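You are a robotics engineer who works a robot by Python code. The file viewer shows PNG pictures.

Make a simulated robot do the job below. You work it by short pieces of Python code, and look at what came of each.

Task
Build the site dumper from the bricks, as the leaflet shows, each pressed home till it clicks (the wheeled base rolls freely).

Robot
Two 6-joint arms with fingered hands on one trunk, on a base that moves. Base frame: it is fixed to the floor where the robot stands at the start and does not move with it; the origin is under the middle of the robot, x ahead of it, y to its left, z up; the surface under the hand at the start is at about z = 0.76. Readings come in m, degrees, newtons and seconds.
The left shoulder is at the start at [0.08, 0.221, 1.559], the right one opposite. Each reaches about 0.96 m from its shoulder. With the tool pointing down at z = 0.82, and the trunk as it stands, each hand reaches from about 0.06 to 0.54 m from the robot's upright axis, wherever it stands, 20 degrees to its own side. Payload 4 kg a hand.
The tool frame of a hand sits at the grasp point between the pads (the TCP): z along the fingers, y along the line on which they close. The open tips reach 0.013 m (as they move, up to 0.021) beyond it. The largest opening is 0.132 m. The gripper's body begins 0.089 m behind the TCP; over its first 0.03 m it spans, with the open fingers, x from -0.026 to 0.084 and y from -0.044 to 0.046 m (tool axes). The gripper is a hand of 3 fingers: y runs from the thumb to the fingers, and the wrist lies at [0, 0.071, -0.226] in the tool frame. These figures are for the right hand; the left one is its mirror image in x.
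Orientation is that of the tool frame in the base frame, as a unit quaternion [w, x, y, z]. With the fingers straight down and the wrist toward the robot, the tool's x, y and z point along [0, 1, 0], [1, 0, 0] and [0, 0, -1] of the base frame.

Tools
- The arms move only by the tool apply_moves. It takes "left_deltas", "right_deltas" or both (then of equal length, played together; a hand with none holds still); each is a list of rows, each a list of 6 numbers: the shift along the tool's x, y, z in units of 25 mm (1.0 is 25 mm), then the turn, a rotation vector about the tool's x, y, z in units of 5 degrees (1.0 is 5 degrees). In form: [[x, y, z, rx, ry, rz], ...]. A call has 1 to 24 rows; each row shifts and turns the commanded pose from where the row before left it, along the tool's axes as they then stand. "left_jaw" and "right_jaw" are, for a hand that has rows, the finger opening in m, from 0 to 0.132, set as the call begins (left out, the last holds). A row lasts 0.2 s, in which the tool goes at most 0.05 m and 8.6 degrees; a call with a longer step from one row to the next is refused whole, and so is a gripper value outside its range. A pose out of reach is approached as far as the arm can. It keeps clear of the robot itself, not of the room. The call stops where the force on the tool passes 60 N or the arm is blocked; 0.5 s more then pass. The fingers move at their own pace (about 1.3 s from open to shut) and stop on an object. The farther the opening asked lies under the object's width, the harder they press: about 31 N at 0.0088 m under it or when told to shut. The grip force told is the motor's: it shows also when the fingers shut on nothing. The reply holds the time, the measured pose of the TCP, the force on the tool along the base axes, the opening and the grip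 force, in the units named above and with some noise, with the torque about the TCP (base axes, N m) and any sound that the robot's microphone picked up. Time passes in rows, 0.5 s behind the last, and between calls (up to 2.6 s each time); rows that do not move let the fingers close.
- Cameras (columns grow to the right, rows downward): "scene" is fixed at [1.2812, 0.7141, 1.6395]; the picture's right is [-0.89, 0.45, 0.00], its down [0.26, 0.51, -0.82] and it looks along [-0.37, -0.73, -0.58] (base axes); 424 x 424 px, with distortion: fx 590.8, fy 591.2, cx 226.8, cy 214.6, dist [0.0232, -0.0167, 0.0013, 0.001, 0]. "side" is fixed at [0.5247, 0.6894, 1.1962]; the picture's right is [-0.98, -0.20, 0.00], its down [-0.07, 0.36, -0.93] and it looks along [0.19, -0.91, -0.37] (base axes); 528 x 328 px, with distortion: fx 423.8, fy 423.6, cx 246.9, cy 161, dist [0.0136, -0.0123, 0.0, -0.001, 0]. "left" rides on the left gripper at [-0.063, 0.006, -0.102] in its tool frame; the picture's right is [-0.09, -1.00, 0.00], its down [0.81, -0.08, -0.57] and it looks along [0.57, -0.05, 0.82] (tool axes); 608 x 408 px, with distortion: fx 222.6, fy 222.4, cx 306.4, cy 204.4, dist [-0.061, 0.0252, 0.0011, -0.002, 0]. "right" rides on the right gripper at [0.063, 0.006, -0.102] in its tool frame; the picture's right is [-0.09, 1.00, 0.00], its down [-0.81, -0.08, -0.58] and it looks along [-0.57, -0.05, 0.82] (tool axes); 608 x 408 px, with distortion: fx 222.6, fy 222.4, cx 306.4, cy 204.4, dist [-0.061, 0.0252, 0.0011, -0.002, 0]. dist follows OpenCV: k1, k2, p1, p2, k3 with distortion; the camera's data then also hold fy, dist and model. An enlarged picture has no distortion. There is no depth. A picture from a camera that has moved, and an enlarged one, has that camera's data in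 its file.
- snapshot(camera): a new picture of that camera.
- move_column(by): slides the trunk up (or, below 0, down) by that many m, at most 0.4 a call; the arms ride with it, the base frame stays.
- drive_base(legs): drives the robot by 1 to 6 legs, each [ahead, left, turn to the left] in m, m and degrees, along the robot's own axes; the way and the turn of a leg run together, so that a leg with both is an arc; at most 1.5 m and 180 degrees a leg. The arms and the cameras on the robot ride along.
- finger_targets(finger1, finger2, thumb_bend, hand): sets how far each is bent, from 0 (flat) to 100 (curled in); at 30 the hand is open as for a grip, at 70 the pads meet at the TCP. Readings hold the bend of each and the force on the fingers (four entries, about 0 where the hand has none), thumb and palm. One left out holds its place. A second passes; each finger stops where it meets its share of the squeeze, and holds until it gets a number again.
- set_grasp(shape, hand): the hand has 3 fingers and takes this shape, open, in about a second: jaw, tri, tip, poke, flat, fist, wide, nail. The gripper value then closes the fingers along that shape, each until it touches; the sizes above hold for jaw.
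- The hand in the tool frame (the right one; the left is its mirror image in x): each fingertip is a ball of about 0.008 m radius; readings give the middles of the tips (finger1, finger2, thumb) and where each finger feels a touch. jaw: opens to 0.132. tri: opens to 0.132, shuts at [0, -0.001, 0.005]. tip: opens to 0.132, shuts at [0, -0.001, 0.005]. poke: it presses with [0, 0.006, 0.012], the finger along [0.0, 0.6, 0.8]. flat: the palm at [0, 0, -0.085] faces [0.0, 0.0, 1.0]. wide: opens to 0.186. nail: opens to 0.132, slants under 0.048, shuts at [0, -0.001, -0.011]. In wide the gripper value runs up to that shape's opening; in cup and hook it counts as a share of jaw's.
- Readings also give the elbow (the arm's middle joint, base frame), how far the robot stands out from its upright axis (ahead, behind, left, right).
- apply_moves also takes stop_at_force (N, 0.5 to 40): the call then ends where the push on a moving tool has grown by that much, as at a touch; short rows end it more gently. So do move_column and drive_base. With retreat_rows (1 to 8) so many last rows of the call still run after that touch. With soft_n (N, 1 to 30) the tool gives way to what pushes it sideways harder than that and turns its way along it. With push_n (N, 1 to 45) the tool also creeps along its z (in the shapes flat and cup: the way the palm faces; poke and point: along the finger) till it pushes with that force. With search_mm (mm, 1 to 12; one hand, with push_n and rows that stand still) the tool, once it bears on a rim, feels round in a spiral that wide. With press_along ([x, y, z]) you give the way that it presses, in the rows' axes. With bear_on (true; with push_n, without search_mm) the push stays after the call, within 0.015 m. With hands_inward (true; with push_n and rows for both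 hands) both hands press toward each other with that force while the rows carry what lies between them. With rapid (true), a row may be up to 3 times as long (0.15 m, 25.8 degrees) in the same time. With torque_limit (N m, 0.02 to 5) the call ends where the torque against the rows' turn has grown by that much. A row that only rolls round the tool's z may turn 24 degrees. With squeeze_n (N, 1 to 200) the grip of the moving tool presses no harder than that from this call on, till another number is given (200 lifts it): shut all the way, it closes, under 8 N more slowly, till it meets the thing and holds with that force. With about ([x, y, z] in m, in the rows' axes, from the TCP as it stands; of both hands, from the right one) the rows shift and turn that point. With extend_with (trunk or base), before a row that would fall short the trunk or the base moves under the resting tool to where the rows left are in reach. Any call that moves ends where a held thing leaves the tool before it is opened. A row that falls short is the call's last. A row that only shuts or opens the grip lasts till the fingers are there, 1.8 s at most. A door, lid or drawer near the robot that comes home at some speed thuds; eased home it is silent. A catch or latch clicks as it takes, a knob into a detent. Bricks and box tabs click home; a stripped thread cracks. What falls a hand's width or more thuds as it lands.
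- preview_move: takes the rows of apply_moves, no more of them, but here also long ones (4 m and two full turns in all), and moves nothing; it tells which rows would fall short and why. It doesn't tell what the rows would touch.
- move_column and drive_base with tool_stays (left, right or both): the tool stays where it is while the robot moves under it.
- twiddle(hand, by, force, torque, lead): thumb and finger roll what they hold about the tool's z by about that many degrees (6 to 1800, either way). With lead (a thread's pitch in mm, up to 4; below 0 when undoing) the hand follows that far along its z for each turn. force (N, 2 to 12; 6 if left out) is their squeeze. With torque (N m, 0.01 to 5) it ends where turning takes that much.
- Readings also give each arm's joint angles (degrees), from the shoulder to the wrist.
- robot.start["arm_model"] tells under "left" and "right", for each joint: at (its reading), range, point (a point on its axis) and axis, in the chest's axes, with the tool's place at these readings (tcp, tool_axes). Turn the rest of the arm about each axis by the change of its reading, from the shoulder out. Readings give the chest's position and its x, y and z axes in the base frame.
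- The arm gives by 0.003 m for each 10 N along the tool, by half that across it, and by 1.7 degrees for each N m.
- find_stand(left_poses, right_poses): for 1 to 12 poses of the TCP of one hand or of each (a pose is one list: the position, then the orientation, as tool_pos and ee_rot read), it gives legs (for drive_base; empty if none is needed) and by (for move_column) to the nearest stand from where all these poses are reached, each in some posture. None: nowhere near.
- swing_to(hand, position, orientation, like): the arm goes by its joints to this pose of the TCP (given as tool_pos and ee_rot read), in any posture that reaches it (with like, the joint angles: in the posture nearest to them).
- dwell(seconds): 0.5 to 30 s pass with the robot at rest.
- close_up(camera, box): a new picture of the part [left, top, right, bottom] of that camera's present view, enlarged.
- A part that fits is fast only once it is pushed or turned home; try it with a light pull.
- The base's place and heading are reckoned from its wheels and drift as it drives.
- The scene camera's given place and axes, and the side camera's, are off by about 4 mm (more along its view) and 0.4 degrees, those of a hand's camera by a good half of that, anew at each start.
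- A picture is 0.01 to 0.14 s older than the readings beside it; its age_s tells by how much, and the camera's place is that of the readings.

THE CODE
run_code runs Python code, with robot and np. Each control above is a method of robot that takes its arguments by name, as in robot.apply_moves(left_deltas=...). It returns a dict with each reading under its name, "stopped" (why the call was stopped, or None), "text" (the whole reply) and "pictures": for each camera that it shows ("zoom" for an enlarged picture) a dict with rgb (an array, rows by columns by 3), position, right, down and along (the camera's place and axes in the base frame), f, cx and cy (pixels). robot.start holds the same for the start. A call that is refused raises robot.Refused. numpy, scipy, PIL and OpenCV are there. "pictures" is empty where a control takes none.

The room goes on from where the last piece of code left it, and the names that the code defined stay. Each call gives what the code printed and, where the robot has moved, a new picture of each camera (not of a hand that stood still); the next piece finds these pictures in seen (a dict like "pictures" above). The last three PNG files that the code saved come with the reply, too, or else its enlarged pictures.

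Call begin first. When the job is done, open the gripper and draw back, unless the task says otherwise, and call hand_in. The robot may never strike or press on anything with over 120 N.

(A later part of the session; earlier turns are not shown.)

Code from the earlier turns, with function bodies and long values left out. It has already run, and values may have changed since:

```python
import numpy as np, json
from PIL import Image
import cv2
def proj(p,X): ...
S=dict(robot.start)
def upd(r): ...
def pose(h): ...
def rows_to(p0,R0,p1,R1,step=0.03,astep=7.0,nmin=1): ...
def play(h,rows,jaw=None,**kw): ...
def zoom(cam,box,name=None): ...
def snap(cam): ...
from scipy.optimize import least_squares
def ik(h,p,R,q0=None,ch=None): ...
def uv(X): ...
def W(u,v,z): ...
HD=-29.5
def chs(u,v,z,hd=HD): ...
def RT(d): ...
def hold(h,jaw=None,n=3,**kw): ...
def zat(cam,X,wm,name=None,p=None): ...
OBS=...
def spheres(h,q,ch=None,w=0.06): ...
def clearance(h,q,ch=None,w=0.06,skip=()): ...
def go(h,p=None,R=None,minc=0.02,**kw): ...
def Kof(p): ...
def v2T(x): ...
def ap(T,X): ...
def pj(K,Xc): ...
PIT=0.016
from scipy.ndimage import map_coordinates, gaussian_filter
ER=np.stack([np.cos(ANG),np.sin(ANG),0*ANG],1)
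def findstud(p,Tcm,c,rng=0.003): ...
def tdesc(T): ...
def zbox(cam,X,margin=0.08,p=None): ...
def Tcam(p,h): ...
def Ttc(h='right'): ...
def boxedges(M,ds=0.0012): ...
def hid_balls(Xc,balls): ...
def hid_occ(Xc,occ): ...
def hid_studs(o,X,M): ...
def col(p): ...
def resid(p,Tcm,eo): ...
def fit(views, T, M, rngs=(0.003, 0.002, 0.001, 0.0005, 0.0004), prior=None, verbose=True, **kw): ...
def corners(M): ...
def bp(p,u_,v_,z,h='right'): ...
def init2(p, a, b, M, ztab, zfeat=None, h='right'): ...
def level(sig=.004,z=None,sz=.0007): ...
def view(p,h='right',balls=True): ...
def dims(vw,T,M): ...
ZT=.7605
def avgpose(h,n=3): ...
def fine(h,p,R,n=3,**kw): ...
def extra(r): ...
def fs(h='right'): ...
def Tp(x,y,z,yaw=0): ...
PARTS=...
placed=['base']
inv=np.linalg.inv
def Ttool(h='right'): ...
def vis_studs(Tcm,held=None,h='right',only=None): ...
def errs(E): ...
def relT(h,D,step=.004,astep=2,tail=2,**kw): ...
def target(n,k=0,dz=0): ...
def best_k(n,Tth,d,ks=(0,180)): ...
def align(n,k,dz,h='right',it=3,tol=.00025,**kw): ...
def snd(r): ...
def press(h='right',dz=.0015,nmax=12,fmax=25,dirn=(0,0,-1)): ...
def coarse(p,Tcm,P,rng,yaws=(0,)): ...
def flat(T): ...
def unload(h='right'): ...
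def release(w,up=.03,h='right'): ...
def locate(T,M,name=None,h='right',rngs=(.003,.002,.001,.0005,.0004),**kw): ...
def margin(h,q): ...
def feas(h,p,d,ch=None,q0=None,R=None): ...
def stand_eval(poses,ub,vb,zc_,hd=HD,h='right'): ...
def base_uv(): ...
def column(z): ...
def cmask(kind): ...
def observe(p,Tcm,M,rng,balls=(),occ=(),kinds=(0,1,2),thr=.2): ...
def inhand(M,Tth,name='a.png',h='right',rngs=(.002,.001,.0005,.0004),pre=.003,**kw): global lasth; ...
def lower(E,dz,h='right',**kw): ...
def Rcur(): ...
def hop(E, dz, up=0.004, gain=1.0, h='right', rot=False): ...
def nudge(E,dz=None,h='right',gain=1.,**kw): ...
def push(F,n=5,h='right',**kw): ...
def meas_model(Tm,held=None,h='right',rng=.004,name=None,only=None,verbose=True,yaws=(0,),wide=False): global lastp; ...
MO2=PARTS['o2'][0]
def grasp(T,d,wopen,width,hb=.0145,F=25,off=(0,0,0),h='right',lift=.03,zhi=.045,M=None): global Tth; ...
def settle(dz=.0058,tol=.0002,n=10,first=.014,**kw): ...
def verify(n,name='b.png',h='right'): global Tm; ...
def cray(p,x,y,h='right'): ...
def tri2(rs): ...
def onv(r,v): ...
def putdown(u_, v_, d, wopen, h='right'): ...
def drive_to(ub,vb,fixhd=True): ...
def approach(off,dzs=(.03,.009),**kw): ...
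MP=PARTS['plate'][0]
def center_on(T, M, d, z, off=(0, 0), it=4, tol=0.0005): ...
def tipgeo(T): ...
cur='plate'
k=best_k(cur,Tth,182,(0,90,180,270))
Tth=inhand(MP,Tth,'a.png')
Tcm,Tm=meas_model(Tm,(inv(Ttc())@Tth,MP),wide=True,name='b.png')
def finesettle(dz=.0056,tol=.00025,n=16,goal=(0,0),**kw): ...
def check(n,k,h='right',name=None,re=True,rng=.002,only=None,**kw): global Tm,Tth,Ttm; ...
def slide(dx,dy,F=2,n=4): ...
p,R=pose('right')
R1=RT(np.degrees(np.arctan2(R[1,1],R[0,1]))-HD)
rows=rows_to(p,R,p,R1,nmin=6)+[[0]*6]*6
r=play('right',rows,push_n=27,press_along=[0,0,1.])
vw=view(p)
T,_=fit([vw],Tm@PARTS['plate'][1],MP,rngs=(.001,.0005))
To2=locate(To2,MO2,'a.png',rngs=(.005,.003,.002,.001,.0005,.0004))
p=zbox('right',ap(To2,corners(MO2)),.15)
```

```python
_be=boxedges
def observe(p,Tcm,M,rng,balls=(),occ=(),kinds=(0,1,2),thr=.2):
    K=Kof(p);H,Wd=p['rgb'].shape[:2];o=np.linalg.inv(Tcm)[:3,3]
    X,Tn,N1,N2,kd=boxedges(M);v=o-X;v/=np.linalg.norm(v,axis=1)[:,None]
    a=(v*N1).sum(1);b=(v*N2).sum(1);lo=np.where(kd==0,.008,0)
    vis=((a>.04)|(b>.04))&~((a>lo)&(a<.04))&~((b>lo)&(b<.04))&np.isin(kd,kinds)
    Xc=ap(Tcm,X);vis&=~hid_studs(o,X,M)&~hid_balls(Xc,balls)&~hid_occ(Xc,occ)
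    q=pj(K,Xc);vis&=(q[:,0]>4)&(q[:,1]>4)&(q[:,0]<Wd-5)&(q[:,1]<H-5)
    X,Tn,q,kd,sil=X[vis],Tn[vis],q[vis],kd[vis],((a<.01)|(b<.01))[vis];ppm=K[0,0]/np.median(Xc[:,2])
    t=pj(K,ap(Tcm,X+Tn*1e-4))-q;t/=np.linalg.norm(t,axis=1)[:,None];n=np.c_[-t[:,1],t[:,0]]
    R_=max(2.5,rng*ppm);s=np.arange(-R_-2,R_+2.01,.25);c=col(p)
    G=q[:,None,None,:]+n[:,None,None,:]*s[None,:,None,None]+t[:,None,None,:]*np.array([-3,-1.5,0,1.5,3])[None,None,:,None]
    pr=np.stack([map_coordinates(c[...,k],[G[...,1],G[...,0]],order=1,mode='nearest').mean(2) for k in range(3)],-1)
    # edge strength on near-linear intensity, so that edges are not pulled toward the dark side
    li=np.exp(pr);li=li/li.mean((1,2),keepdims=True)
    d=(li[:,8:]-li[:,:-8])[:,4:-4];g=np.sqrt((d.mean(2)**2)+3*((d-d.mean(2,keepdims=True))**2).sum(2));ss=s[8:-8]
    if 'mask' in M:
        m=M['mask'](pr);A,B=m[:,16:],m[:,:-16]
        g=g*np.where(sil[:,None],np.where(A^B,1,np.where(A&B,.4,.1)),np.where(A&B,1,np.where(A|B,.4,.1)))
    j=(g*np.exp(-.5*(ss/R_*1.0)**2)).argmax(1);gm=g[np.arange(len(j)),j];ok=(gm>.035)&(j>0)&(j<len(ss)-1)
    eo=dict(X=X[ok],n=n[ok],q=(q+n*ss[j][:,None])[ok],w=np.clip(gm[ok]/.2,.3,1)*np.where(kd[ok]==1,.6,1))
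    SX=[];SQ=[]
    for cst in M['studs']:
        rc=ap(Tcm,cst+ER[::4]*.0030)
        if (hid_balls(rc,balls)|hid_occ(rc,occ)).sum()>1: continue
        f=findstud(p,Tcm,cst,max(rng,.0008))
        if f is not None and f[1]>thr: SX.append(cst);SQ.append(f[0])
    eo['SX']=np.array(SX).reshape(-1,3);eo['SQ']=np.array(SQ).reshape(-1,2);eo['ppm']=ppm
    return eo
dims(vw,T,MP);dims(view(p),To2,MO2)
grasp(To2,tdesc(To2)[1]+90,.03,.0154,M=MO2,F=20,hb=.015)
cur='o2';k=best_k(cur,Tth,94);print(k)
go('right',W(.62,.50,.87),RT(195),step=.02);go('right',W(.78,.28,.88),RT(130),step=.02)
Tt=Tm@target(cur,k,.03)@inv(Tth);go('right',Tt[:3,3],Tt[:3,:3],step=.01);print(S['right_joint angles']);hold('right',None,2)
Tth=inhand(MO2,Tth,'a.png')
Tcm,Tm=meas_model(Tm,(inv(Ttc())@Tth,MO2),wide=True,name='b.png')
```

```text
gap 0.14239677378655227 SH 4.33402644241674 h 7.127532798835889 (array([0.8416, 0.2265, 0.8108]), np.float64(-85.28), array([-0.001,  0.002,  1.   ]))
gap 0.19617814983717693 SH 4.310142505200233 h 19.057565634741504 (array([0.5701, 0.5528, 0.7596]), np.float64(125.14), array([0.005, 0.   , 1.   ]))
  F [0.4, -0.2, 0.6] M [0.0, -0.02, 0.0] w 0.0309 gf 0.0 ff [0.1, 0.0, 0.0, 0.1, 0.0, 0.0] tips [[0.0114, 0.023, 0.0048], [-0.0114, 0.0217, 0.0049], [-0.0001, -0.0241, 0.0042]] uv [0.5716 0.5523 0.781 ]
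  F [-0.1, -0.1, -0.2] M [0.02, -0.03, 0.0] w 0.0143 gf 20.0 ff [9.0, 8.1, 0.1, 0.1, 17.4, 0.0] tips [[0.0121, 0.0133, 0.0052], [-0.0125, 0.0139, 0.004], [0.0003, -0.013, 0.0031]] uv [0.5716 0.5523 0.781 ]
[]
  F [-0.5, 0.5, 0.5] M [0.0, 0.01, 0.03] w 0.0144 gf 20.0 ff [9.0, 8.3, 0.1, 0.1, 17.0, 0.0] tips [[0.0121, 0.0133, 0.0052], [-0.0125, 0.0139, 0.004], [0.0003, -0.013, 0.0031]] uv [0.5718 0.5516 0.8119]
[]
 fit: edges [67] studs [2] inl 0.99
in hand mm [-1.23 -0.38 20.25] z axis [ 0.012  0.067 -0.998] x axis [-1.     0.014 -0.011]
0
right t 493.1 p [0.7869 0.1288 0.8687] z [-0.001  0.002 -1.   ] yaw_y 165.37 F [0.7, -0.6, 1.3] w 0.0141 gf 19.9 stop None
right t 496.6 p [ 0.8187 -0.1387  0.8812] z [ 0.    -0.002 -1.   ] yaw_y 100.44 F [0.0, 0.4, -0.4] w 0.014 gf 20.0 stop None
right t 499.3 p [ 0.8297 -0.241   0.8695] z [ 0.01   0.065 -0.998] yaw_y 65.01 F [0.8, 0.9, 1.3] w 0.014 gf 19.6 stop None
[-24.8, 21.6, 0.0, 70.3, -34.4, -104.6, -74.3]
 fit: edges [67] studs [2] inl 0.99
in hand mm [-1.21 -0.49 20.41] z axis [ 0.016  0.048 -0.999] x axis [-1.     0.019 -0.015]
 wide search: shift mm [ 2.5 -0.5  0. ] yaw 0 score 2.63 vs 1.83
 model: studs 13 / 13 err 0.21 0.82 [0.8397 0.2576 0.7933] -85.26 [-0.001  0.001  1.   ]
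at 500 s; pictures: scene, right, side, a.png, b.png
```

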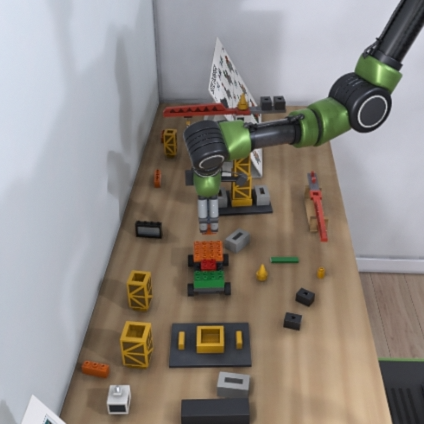

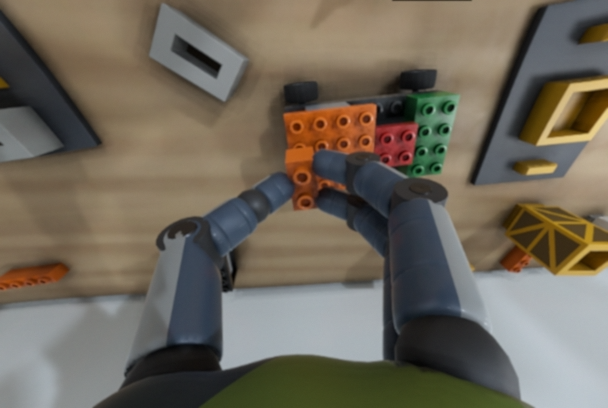

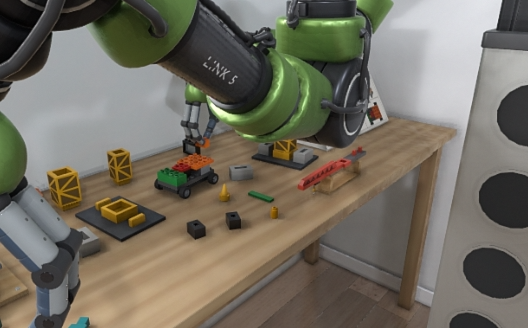

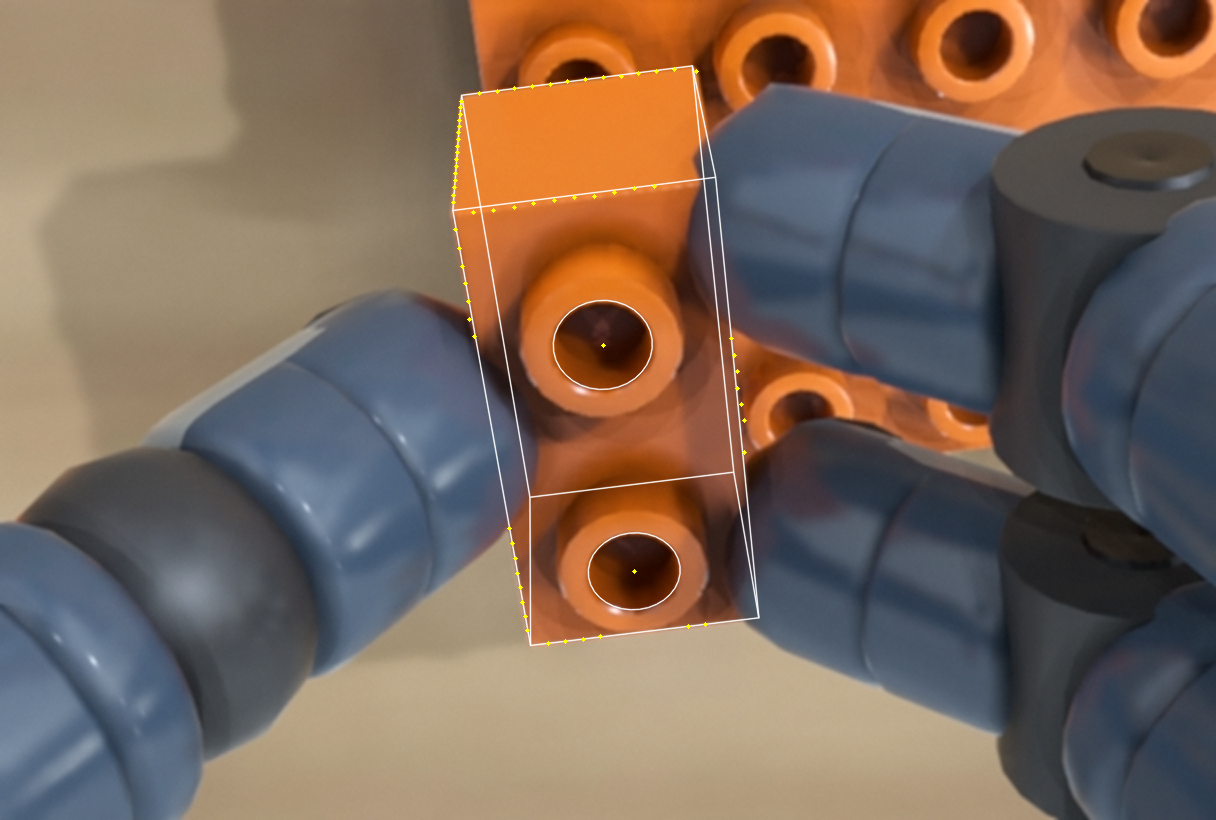

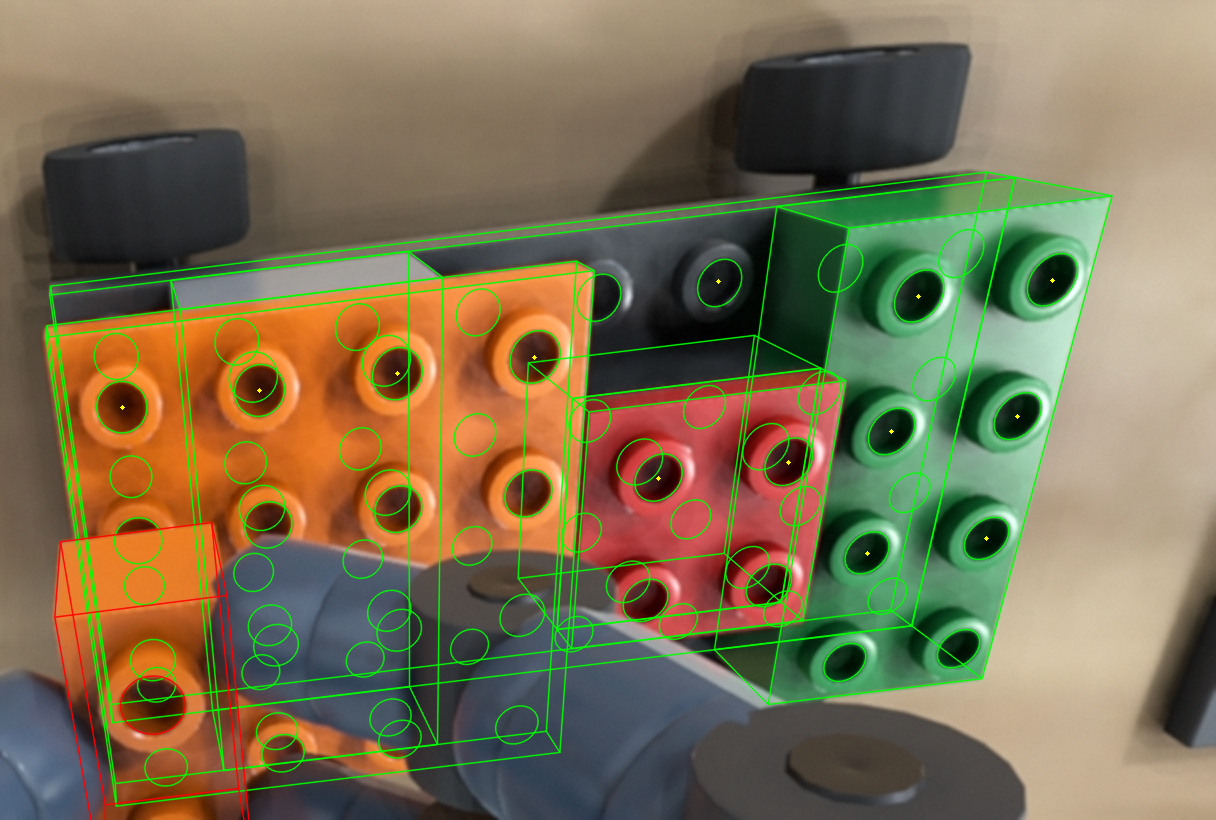

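```python
for n in('o2','o4','o3a','o3b','tile','window'):
    M=PARTS[n][0];M['hx']=M['nx']*PIT/2-.0002;M['hy']=M['ny']*PIT/2-.0002
E=approach((0,0,0),dzs=(.014,.008))
E,ok=finesettle(dz=.006,tol=.0003)
if ok: r=push(2.5,8)
E=check(cur,k,name='b.png');fs()
```

```text
brick vs seat: pos mm [-2.6   0.17 30.35] rot deg [0.93 0.05 0.68]
 fit: edges [70] studs [2] inl 1.0
in hand mm [-1.64 -0.46 21.19] z axis [ 0.014  0.044 -0.999] x axis [-1.     0.02  -0.013]
 model: studs 13 / 13 err 0.21 0.83 [0.8404 0.2573 0.7935] -85.24 [-0.001  0.     1.   ] 
 brick vs seat: pos mm [ 1.16 -0.22 12.4 ] rot deg [0.61 0.29 0.27]
 fit: edges [70] studs [2] inl 0.99
in hand mm [-1.61 -0.45 21.12] z axis [ 0.014  0.044 -0.999] x axis [-1.     0.02  -0.014]
 model: studs 13 / 13 err 0.21 0.73 [0.8396 0.257  0.7921] -85.26 [0.001 0.002 1.   ] 
 brick vs seat: pos mm [0.21 0.99 7.51] rot deg [-0.23 -0.04 -0.11]
 brick vs seat: pos mm [0.16 0.99 7.65] rot deg [-0.29 -0.07 -0.13]
 brick vs seat: pos mm [ 0.12 -0.26  5.88] rot deg [-0.4  -0.04 -0.13]
push 2.5 z 0.8415 F [-0.9, -0.1, 3.5] w 0.0142 []
 fit: edges [70] studs [2] inl 0.93
in hand mm [-1.88 -0.38 20.62] z axis [ 0.039  0.038 -0.998] x axis [-0.999  0.018 -0.039]
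 model: studs 12 / 12 err 0.23 0.79 [0.8384 0.2568 0.7934] -85.32 [0.001 0.002 1.   ] 
 brick vs seat: pos mm [-0.05 -0.51  3.18] rot deg [-0.07 -1.49 -0.31]
  F [-0.9, -0.1, 3.5] M [0.0, 0.01, -0.01] w 0.0142 gf 19.8 ff [9.5, 8.9, 0.1, 0.1, 18.5, 0.0] tips [[0.0121, 0.0133, 0.0052], [-0.0121, 0.0133, 0.004], [0.0, -0.014, 0.0037]] uv [0.8411 0.2001 0.8415]
at 504 s; pictures: scene, right, side, a.png, b.png
```

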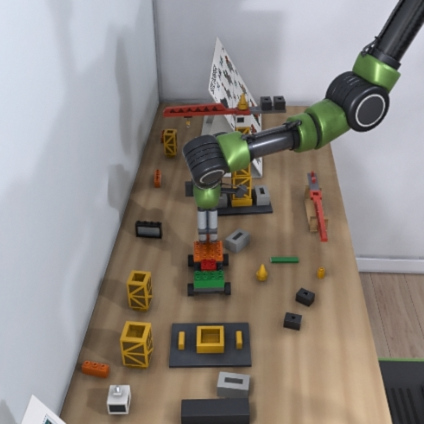

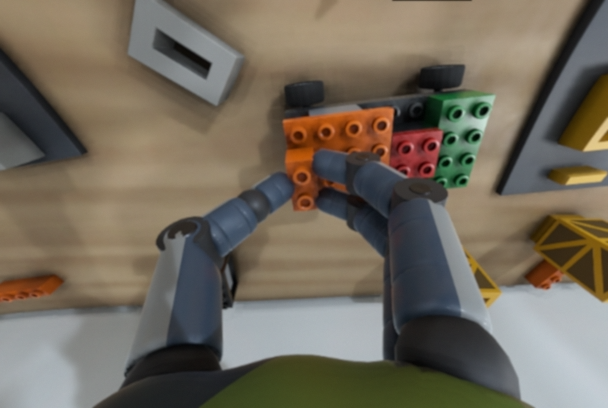

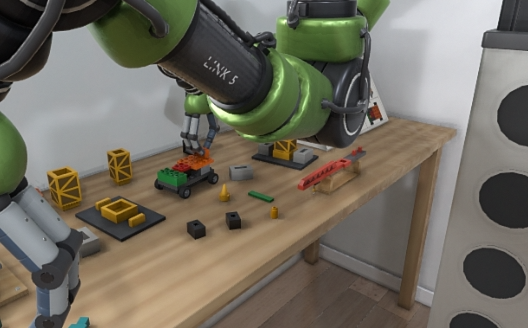

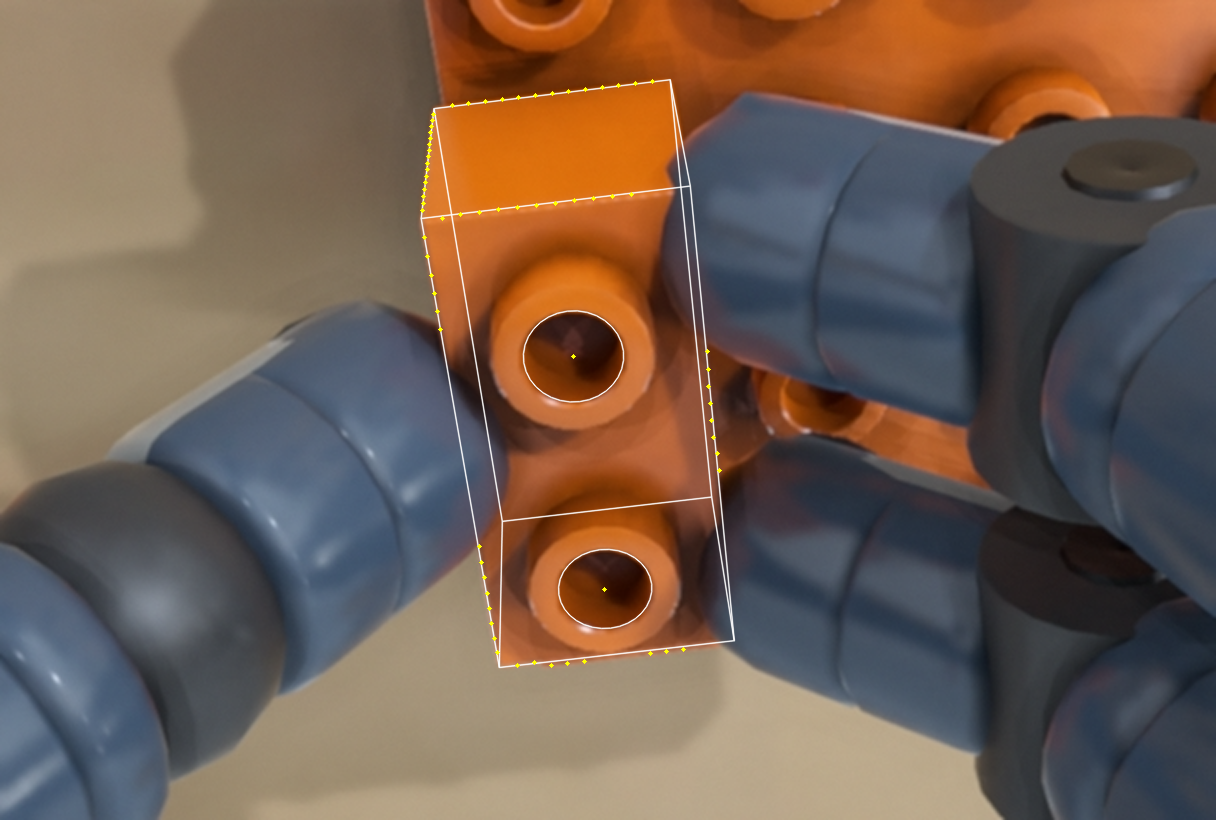

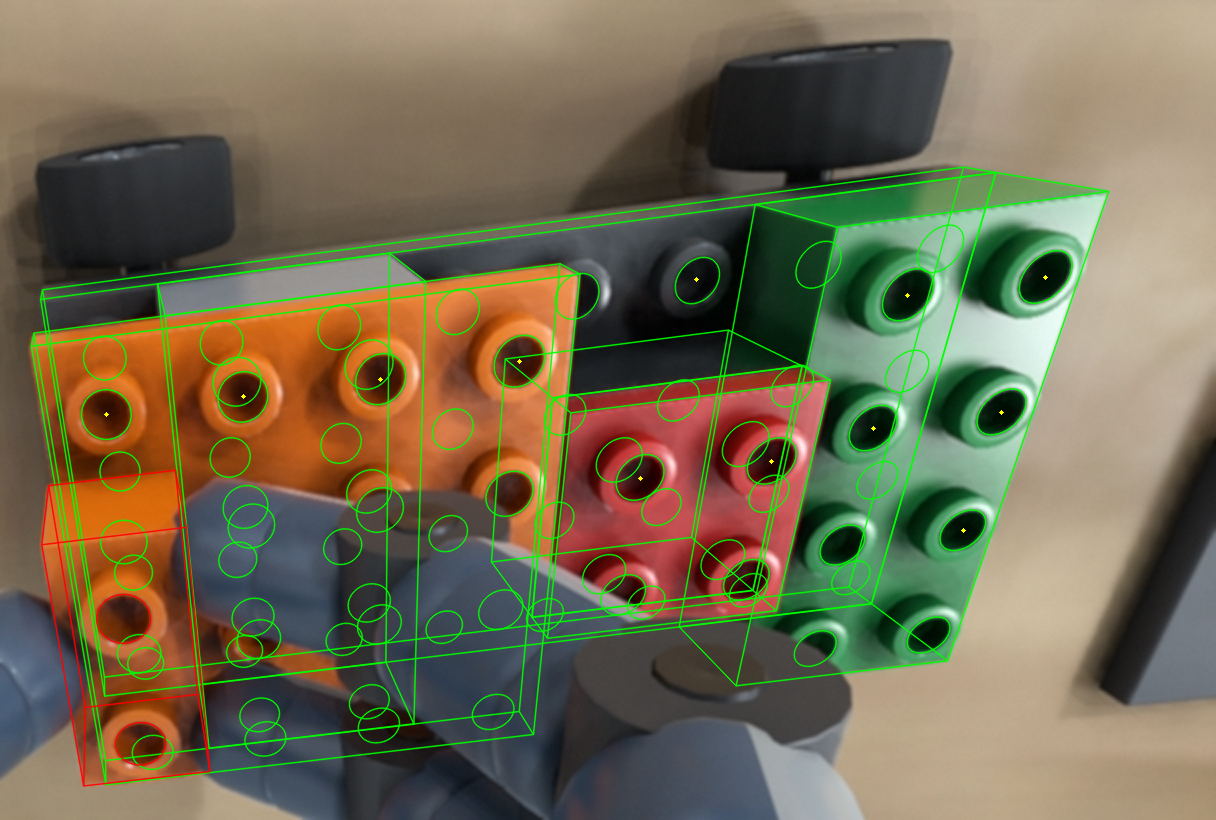

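```python
for F in(6,8,10):
    r=push(F,10);E=check(cur,k,name='b.png');fs()
    if 'click' in r['text'] or np.linalg.norm(Tm[:2,2])>.02: break
```

```text
push 6 z 0.8404 F [-0.9, 0.7, 4.8] w 0.0142 []
 fit: edges [68] studs [2] inl 0.94
in hand mm [-1.4  -0.41 20.36] z axis [ 0.012  0.037 -0.999] x axis [-1.     0.019 -0.011]
 model: studs 14 / 14 err 0.22 0.78 [0.8391 0.2586 0.7923] -85.78 [-0.001  0.002  1.   ] 
 brick vs seat: pos mm [ 0.7  -0.08  1.88] rot deg [-0.03  0.11  0.26]
  F [-0.9, 0.7, 4.8] M [0.03, -0.03, 0.02] w 0.0142 gf 20.3 ff [10.3, 9.2, 0.1, 0.1, 19.3, 0.0] tips [[0.0118, 0.0126, 0.0039], [-0.0121, 0.0133, 0.004], [0.0, -0.014, 0.0037]] uv [0.841  0.2015 0.8404]
push 8 z 0.8391 F [-1.9, 0.8, 7.5] w 0.0142 ['heard: click']
 fit: edges [67] studs [2] inl 1.0
in hand mm [-1.7  -0.46 20.51] z axis [ 0.026  0.038 -0.999] x axis [-0.999  0.02  -0.025]
 model: studs 14 / 14 err 0.2 0.84 [0.8393 0.2576 0.7912] -85.6 [-0.001  0.002  1.   ] 
 brick vs seat: pos mm [ 0.95 -0.13 -1.05] rot deg [-0.06 -0.66  0.22]
  F [-1.9, 0.8, 7.5] M [-0.02, -0.02, 0.02] w 0.0142 gf 19.9 ff [10.3, 9.5, 0.0, 0.1, 19.7, 0.0] tips [[0.0118, 0.0126, 0.0039], [-0.0121, 0.0133, 0.004], [0.0, -0.014, 0.0037]] uv [0.8425 0.2006 0.8391]
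at 509 s; pictures: scene, right, side, a.png, b.png
```

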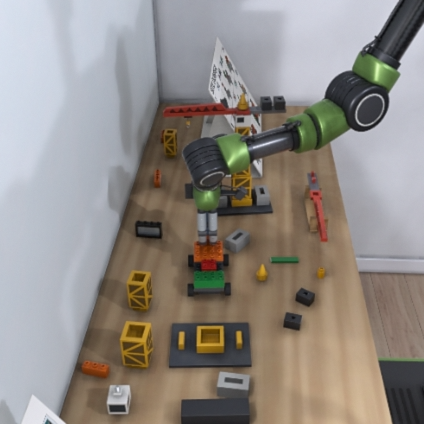

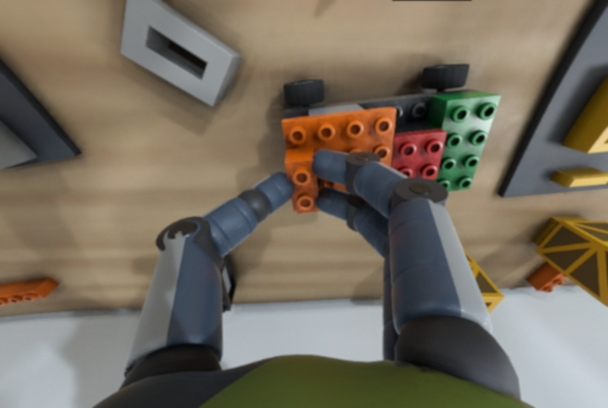

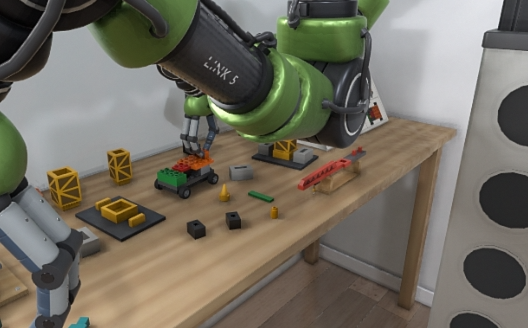

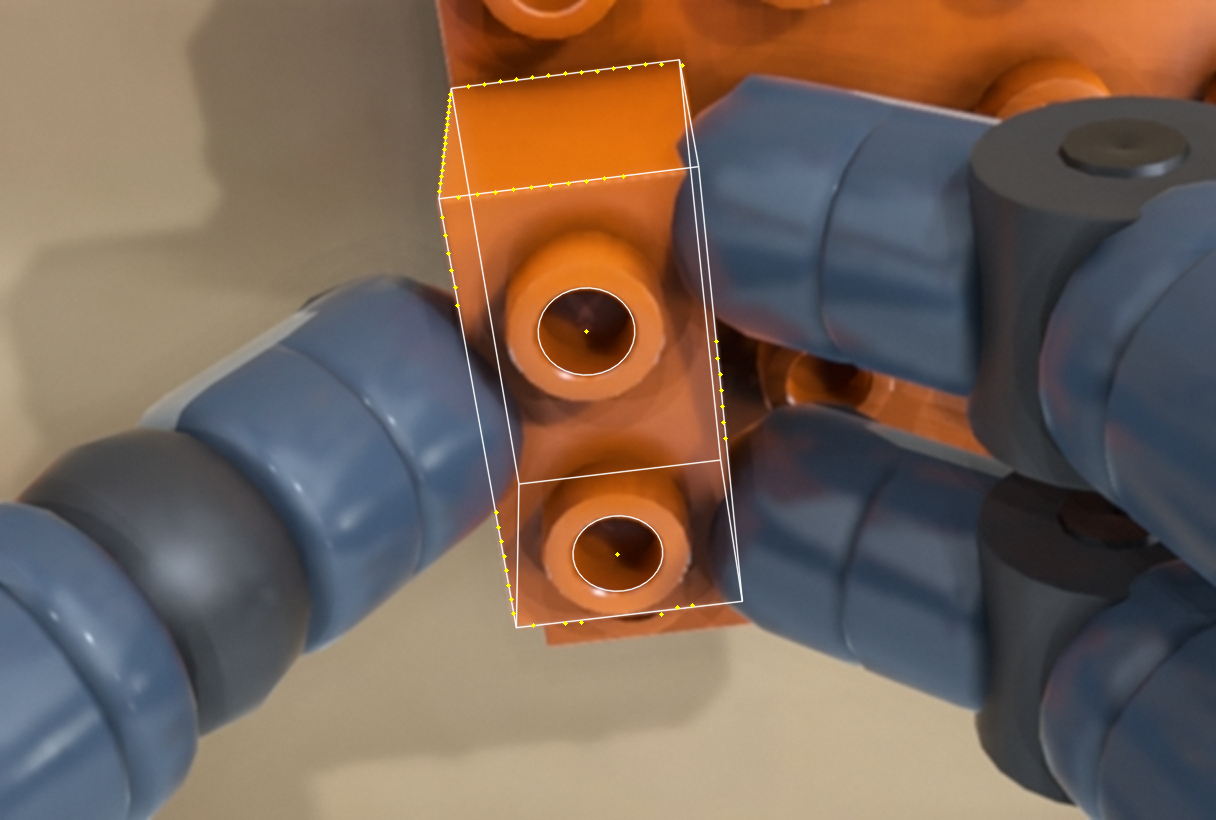

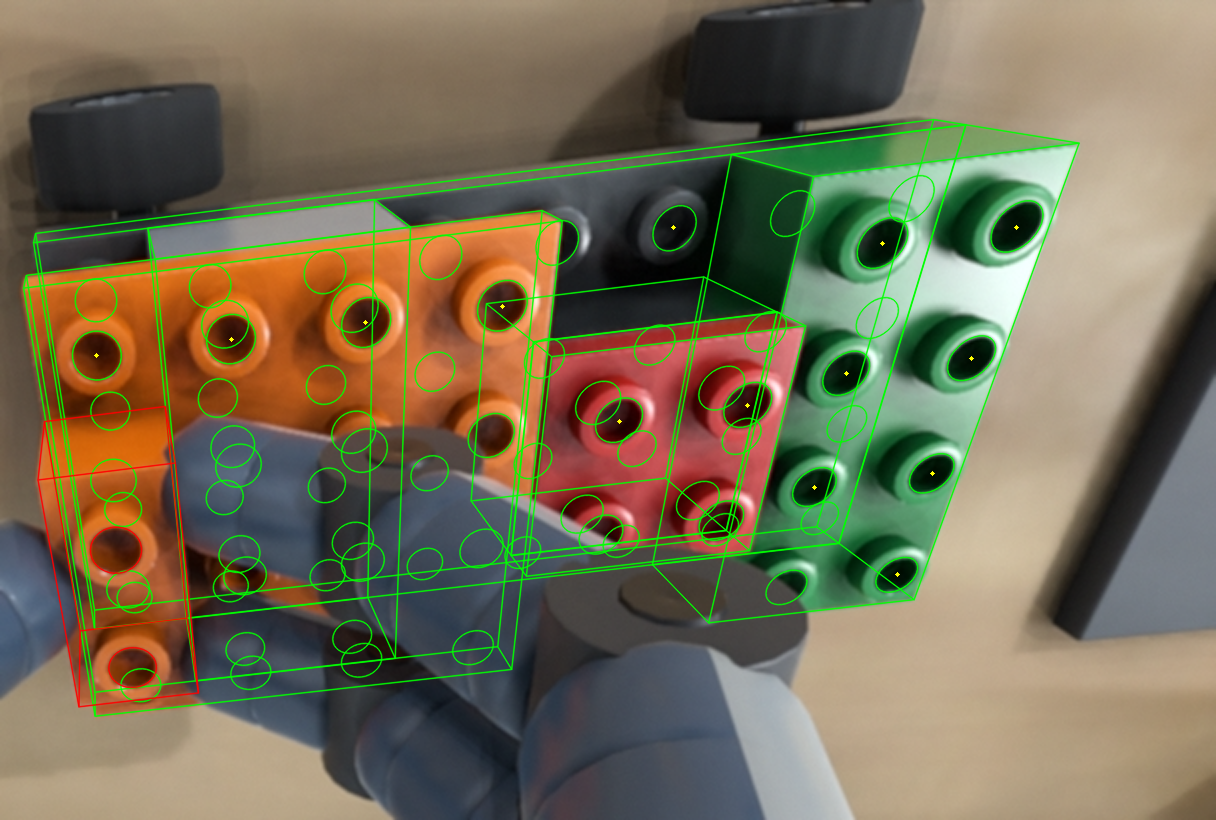

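```python
release(.03,.045);placed.append('o2');hold('right',.1,4,squeeze_n=200);verify('o2',None)
def fit(views,T,M,rngs=(.003,.002,.001,.0005,.0004),prior=None,verbose=True,**kw):
    g=0.
    def grow(eo,g): e=dict(eo);e['X']=eo['X']*np.array([1+g/M['hx'],1+g/M['hy'],1]);return e
    for rng in rngs:
        eos=[observe(p,Tc@T,M,rng,b,**kw) for p,Tc,b in views]
        def f(x):
            T2=T@v2T(x);r=np.concatenate([resid(p,Tc@T2,grow(eo,x[6])) for (p,Tc,b),eo in zip(views,eos)])
            c=max(1,rng/.0006);r=np.sign(r)*c*np.sqrt(np.log1p((r/c)**2))
            return np.r_[r,x[:3]/.005,x[3:6]/.15,x[6]/(.0001 if rng<.0011 else .00002),prior(T2) if prior else []]
        s=least_squares(f,np.zeros(7)+1e-7,x_scale=[.001]*3+[.02]*3+[.0002],max_nfev=30);T=T@v2T(s.x);g=s.x[6]
    r=np.concatenate([resid(p,Tc@T,grow(eo,g)) for (p,Tc,b),eo in zip(views,eos)])
    if verbose: print(' fit: edges',[len(e['X']) for e in eos],'studs',[len(e['SX']) for e in eos],'inl',(np.abs(r)<1.5).mean().round(2),'grow %.2f'%(g*1e3))
    return T,eos
# view of the 1x4 and the wall from here
go('right',W(.90,.13,.90),RT(95));hold('right',None,2);A=snap('right')
pk=zat('right',W(1.03,-.14,.77),.3,'c.png',p=A)
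for d in(180,170,95,85):
  for ub,vb,z in[(.33,.1,1.40),(.36,.0,1.42),(.36,.1,1.36),(.36,-.1,1.40)]:
    ch=chs(ub,vb,z);q,e=ik('right',W(1.01,-.145,.78),RT(d),[-10,40,0,40,-10,-60,-150] if d>120 else [-10,40,0,40,-40,-80,-80],ch);print(d,ub,vb,z,q.round(0),round(e,3),clearance('right',q,ch,w=.03)[:3])
```

```text
released [-0.6, -0.3, -0.2] []
[]
 wide search: shift mm [ 0. -0.  0.] yaw 0 score 4.66 vs 3.18
 model: studs 21 / 21 err 0.16 0.86 [0.8396 0.2575 0.7917] -85.58 [0.001 0.    1.   ] 
 VERIFY o2 (height over seat, sideways) mm per stud: [(-0.2, 0.0), (-0.1, 0.1)]
right t 517.5 p [ 0.8463 -0.3298  0.8997] z [ 0.002  0.008 -1.   ] yaw_y 65.4 F [1.0, -0.6, -0.2] w 0.0989 gf 0.0 stop None
180 0.33 0.1 1.4 [   0.   26.    0.   58.   -8.  -43. -172.] 0.022 [(-0.035, 'jib', 'elb'), (-0.014, 'tower', 'fore'), (-0.007, 'jibB', 'wrist')]
180 0.36 0.0 1.42 [  -8.   21.    0.   61.   -8.  -43. -168.] 0.0 [(-0.027, 'leaf', 'fore'), (0.011, 'wall', 'pip'), (0.017, 'jibB', 'wrist')]
180 0.36 0.1 1.36 [   0.   19.    0.   75.   -7.  -53. -172.] 0.026 [(-0.036, 'jib', 'elb'), (-0.016, 'tower', 'fore'), (-0.008, 'jibB', 'wrist')]
180 0.36 -0.1 1.4 [ -19.   25.    0.   59.  -17.  -47. -154.] 0.0 [(-0.043, 'leaf', 'fore'), (0.011, 'wall', 'pip'), (0.017, 'jibB', 'wrist')]
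170 0.33 0.1 1.4 [   1.   26.    0.   58.   -8.  -44. -168.] 0.0 [(-0.03, 'jib', 'elb'), (-0.007, 'tower', 'fore'), (-0.0, 'leaf', 'fore')]
170 0.36 0.0 1.42 [ -10.   22.    0.   60.  -18.  -46. -152.] 0.0 [(-0.017, 'leaf', 'fore'), (0.005, 'jibB', 'wrist'), (0.011, 'wall', 'pip')]
170 0.36 0.1 1.36 [   2.   19.    0.   75.   -7.  -55. -170.] 0.0 [(-0.03, 'jib', 'elb'), (-0.007, 'tower', 'fore'), (-0.001, 'leaf', 'fore')]
170 0.36 -0.1 1.4 [ -20.   26.    0.   57.  -25.  -50. -139.] 0.0 [(-0.033, 'leaf', 'fore'), (0.005, 'jibB', 'wrist'), (0.011, 'wall', 'pip')]
95 0.33 0.1 1.4 [ -4.  45.   0.  24. -42. -74. -77.] 0.0 [(-0.053, 'tower', 'elb'), (-0.046, 'jib', 'elb'), (-0.043, 'jibB', 'fore')]
95 0.36 0.0 1.42 [-14.  43.   0.  24. -40. -78. -68.] 0.0 [(-0.039, 'jibB', 'fore'), (-0.021, 'jib', 'elb'), (-0.016, 'tower', 'elb')]
95 0.36 0.1 1.36 [ -4.  32.   0.  55. -40. -87. -88.] 0.0 [(-0.06, 'jib', 'elb'), (-0.052, 'tower', 'elb'), (-0.043, 'jibB', 'fore')]
95 0.36 -0.1 1.4 [-23.  51.   0.  12. -38. -79. -59.] 0.008 [(-0.038, 'jibB', 'wrist'), (0.008, 'leaf', 'fore'), (0.017, 'jib', 'fore')]
85 0.33 0.1 1.4 [ -4.  51.   0.  12. -41. -74. -65.] 0.005 [(-0.041, 'jibB', 'fore'), (-0.032, 'tower', 'elb'), (-0.023, 'jib', 'elb')]
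85 0.36 0.0 1.42 [-14.  49.   0.  12. -38. -79. -57.] 0.004 [(-0.034, 'jibB', 'fore'), (-0.007, 'tower', 'elb'), (-0.005, 'jib', 'elb')]
85 0.36 0.1 1.36 [ -4.  34.   0.  50. -39. -92. -80.] 0.0 [(-0.06, 'jib', 'upper'), (-0.053, 'tower', 'elb'), (-0.041, 'jibB', 'fore')]
85 0.36 -0.1 1.4 [-23.  52.   0.  12. -35. -83. -52.] 0.015 [(-0.033, 'jibB', 'wrist'), (0.007, 'leaf', 'fore'), (0.02, 'jib', 'elb')]
at 518 s; pictures: scene, right, side, a.png, c.png
```

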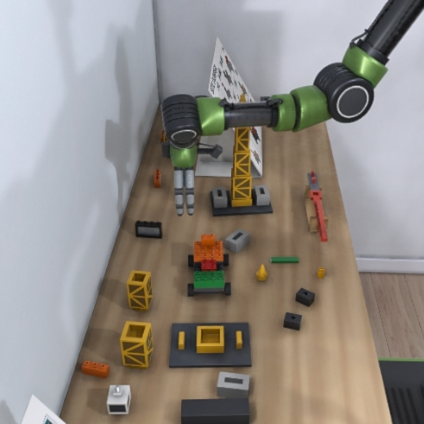

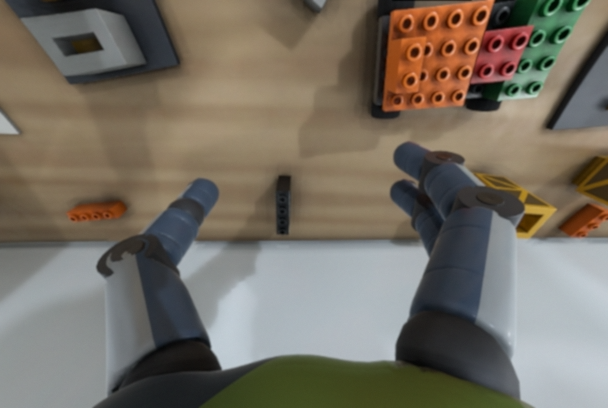

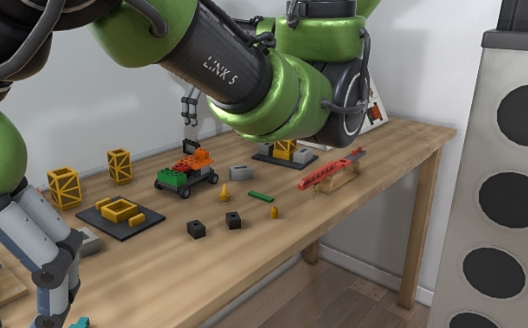

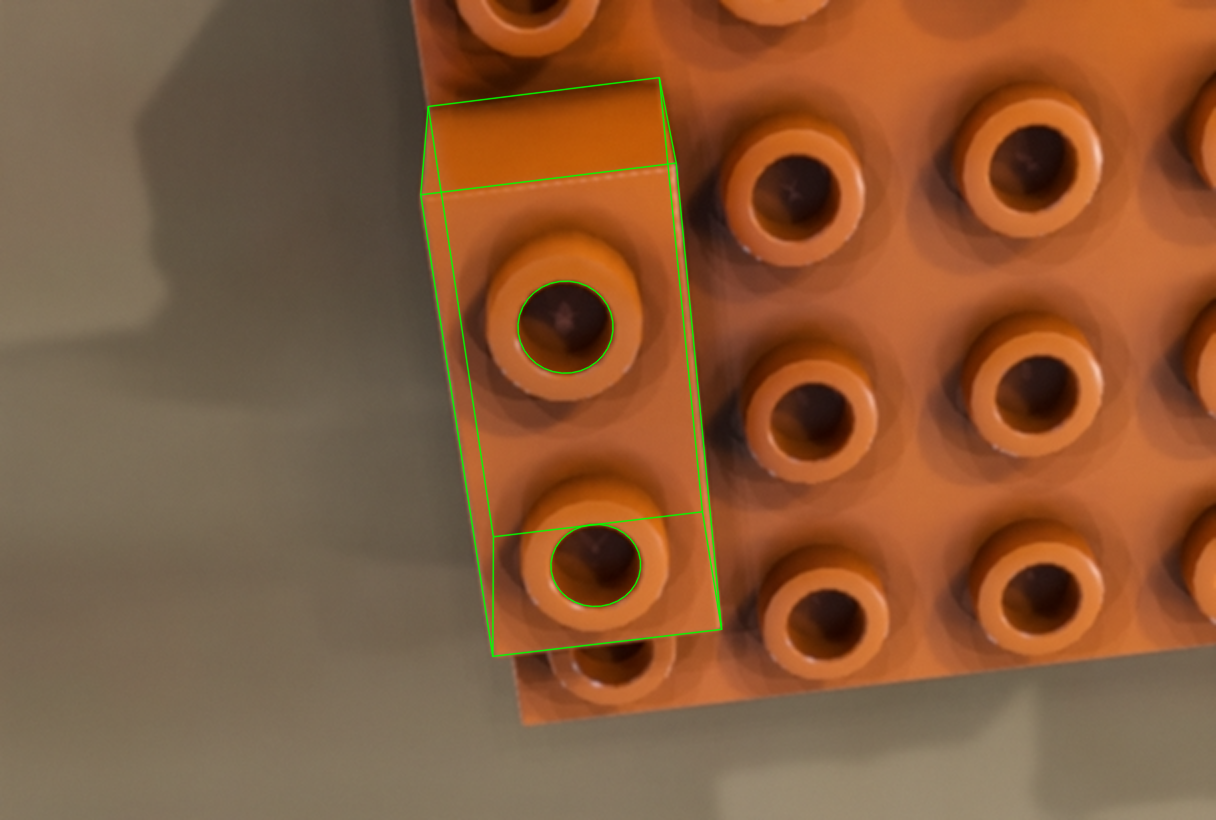

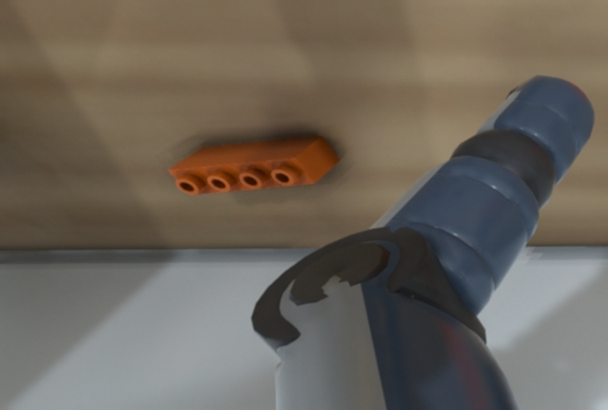

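```python
MO4=PARTS['o4'][0]
To4=locate(init2(pk,(187,185),(283,177),MO4,ZT),MO4,None)
print('back edge',[uv(bp(pk,x,y,ZT)) for x,y in((10,251),(350,247),(600,246))])
def drawmodel(p,hs=('right',),sc_=2,obs=True):
    im=cv2.resize(np.asarray(p['rgb']).astype('uint8'),None,fx=sc_,fy=sc_,interpolation=cv2.INTER_CUBIC)
    for h in hs:
        for c,r,n in spheres(h,np.array(S[h+'_joint angles'],float),w=S[h+'_grip_width']):
            dd=(c-p['position'])@p['along']
            if dd<.1: continue
            q=proj(p,c)[0]*sc_;cv2.circle(im,tuple(int(x) for x in q),int(r*p['f']/dd*sc_),(255,0,255),1,cv2.LINE_AA)
    if obs:
      for n,(lo,hi) in OBS.items():
        if n in('wall','table','rwall','excav'): continue
        C=np.array([W(a,b,c) for a in(lo[0],hi[0]) for b in(lo[1],hi[1]) for c in(lo[2],hi[2])]);Q=(proj(p,C)*sc_).astype(int)
        for i in range(8):
            for j in range(i):
                if bin(i^j).count('1')==1: cv2.line(im,tuple(Q[i].tolist()),tuple(Q[j].tolist()),(0,255,255),1,cv2.LINE_AA)
    return im
p=zoom('scene',[130,0,424,294]);Image.fromarray(drawmodel(p,sc_=2.5)).save('a.png');Image.fromarray(p['rgb']).resize((1060,1060),Image.BICUBIC).save('b.png')
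```

```text
fit: edges [226] studs [4] inl 0.99 grow -0.03
located [ 1.0077 -0.1485  0.7588] 95.74 [-0.003  0.001  1.   ]
back edge [array([ 1.0715, -0.3295,  0.7605]), array([ 1.0716, -0.1379,  0.7605]), array([1.0731, 0.003 , 0.7605])]
at 518 s; pictures: a.png, b.png
```

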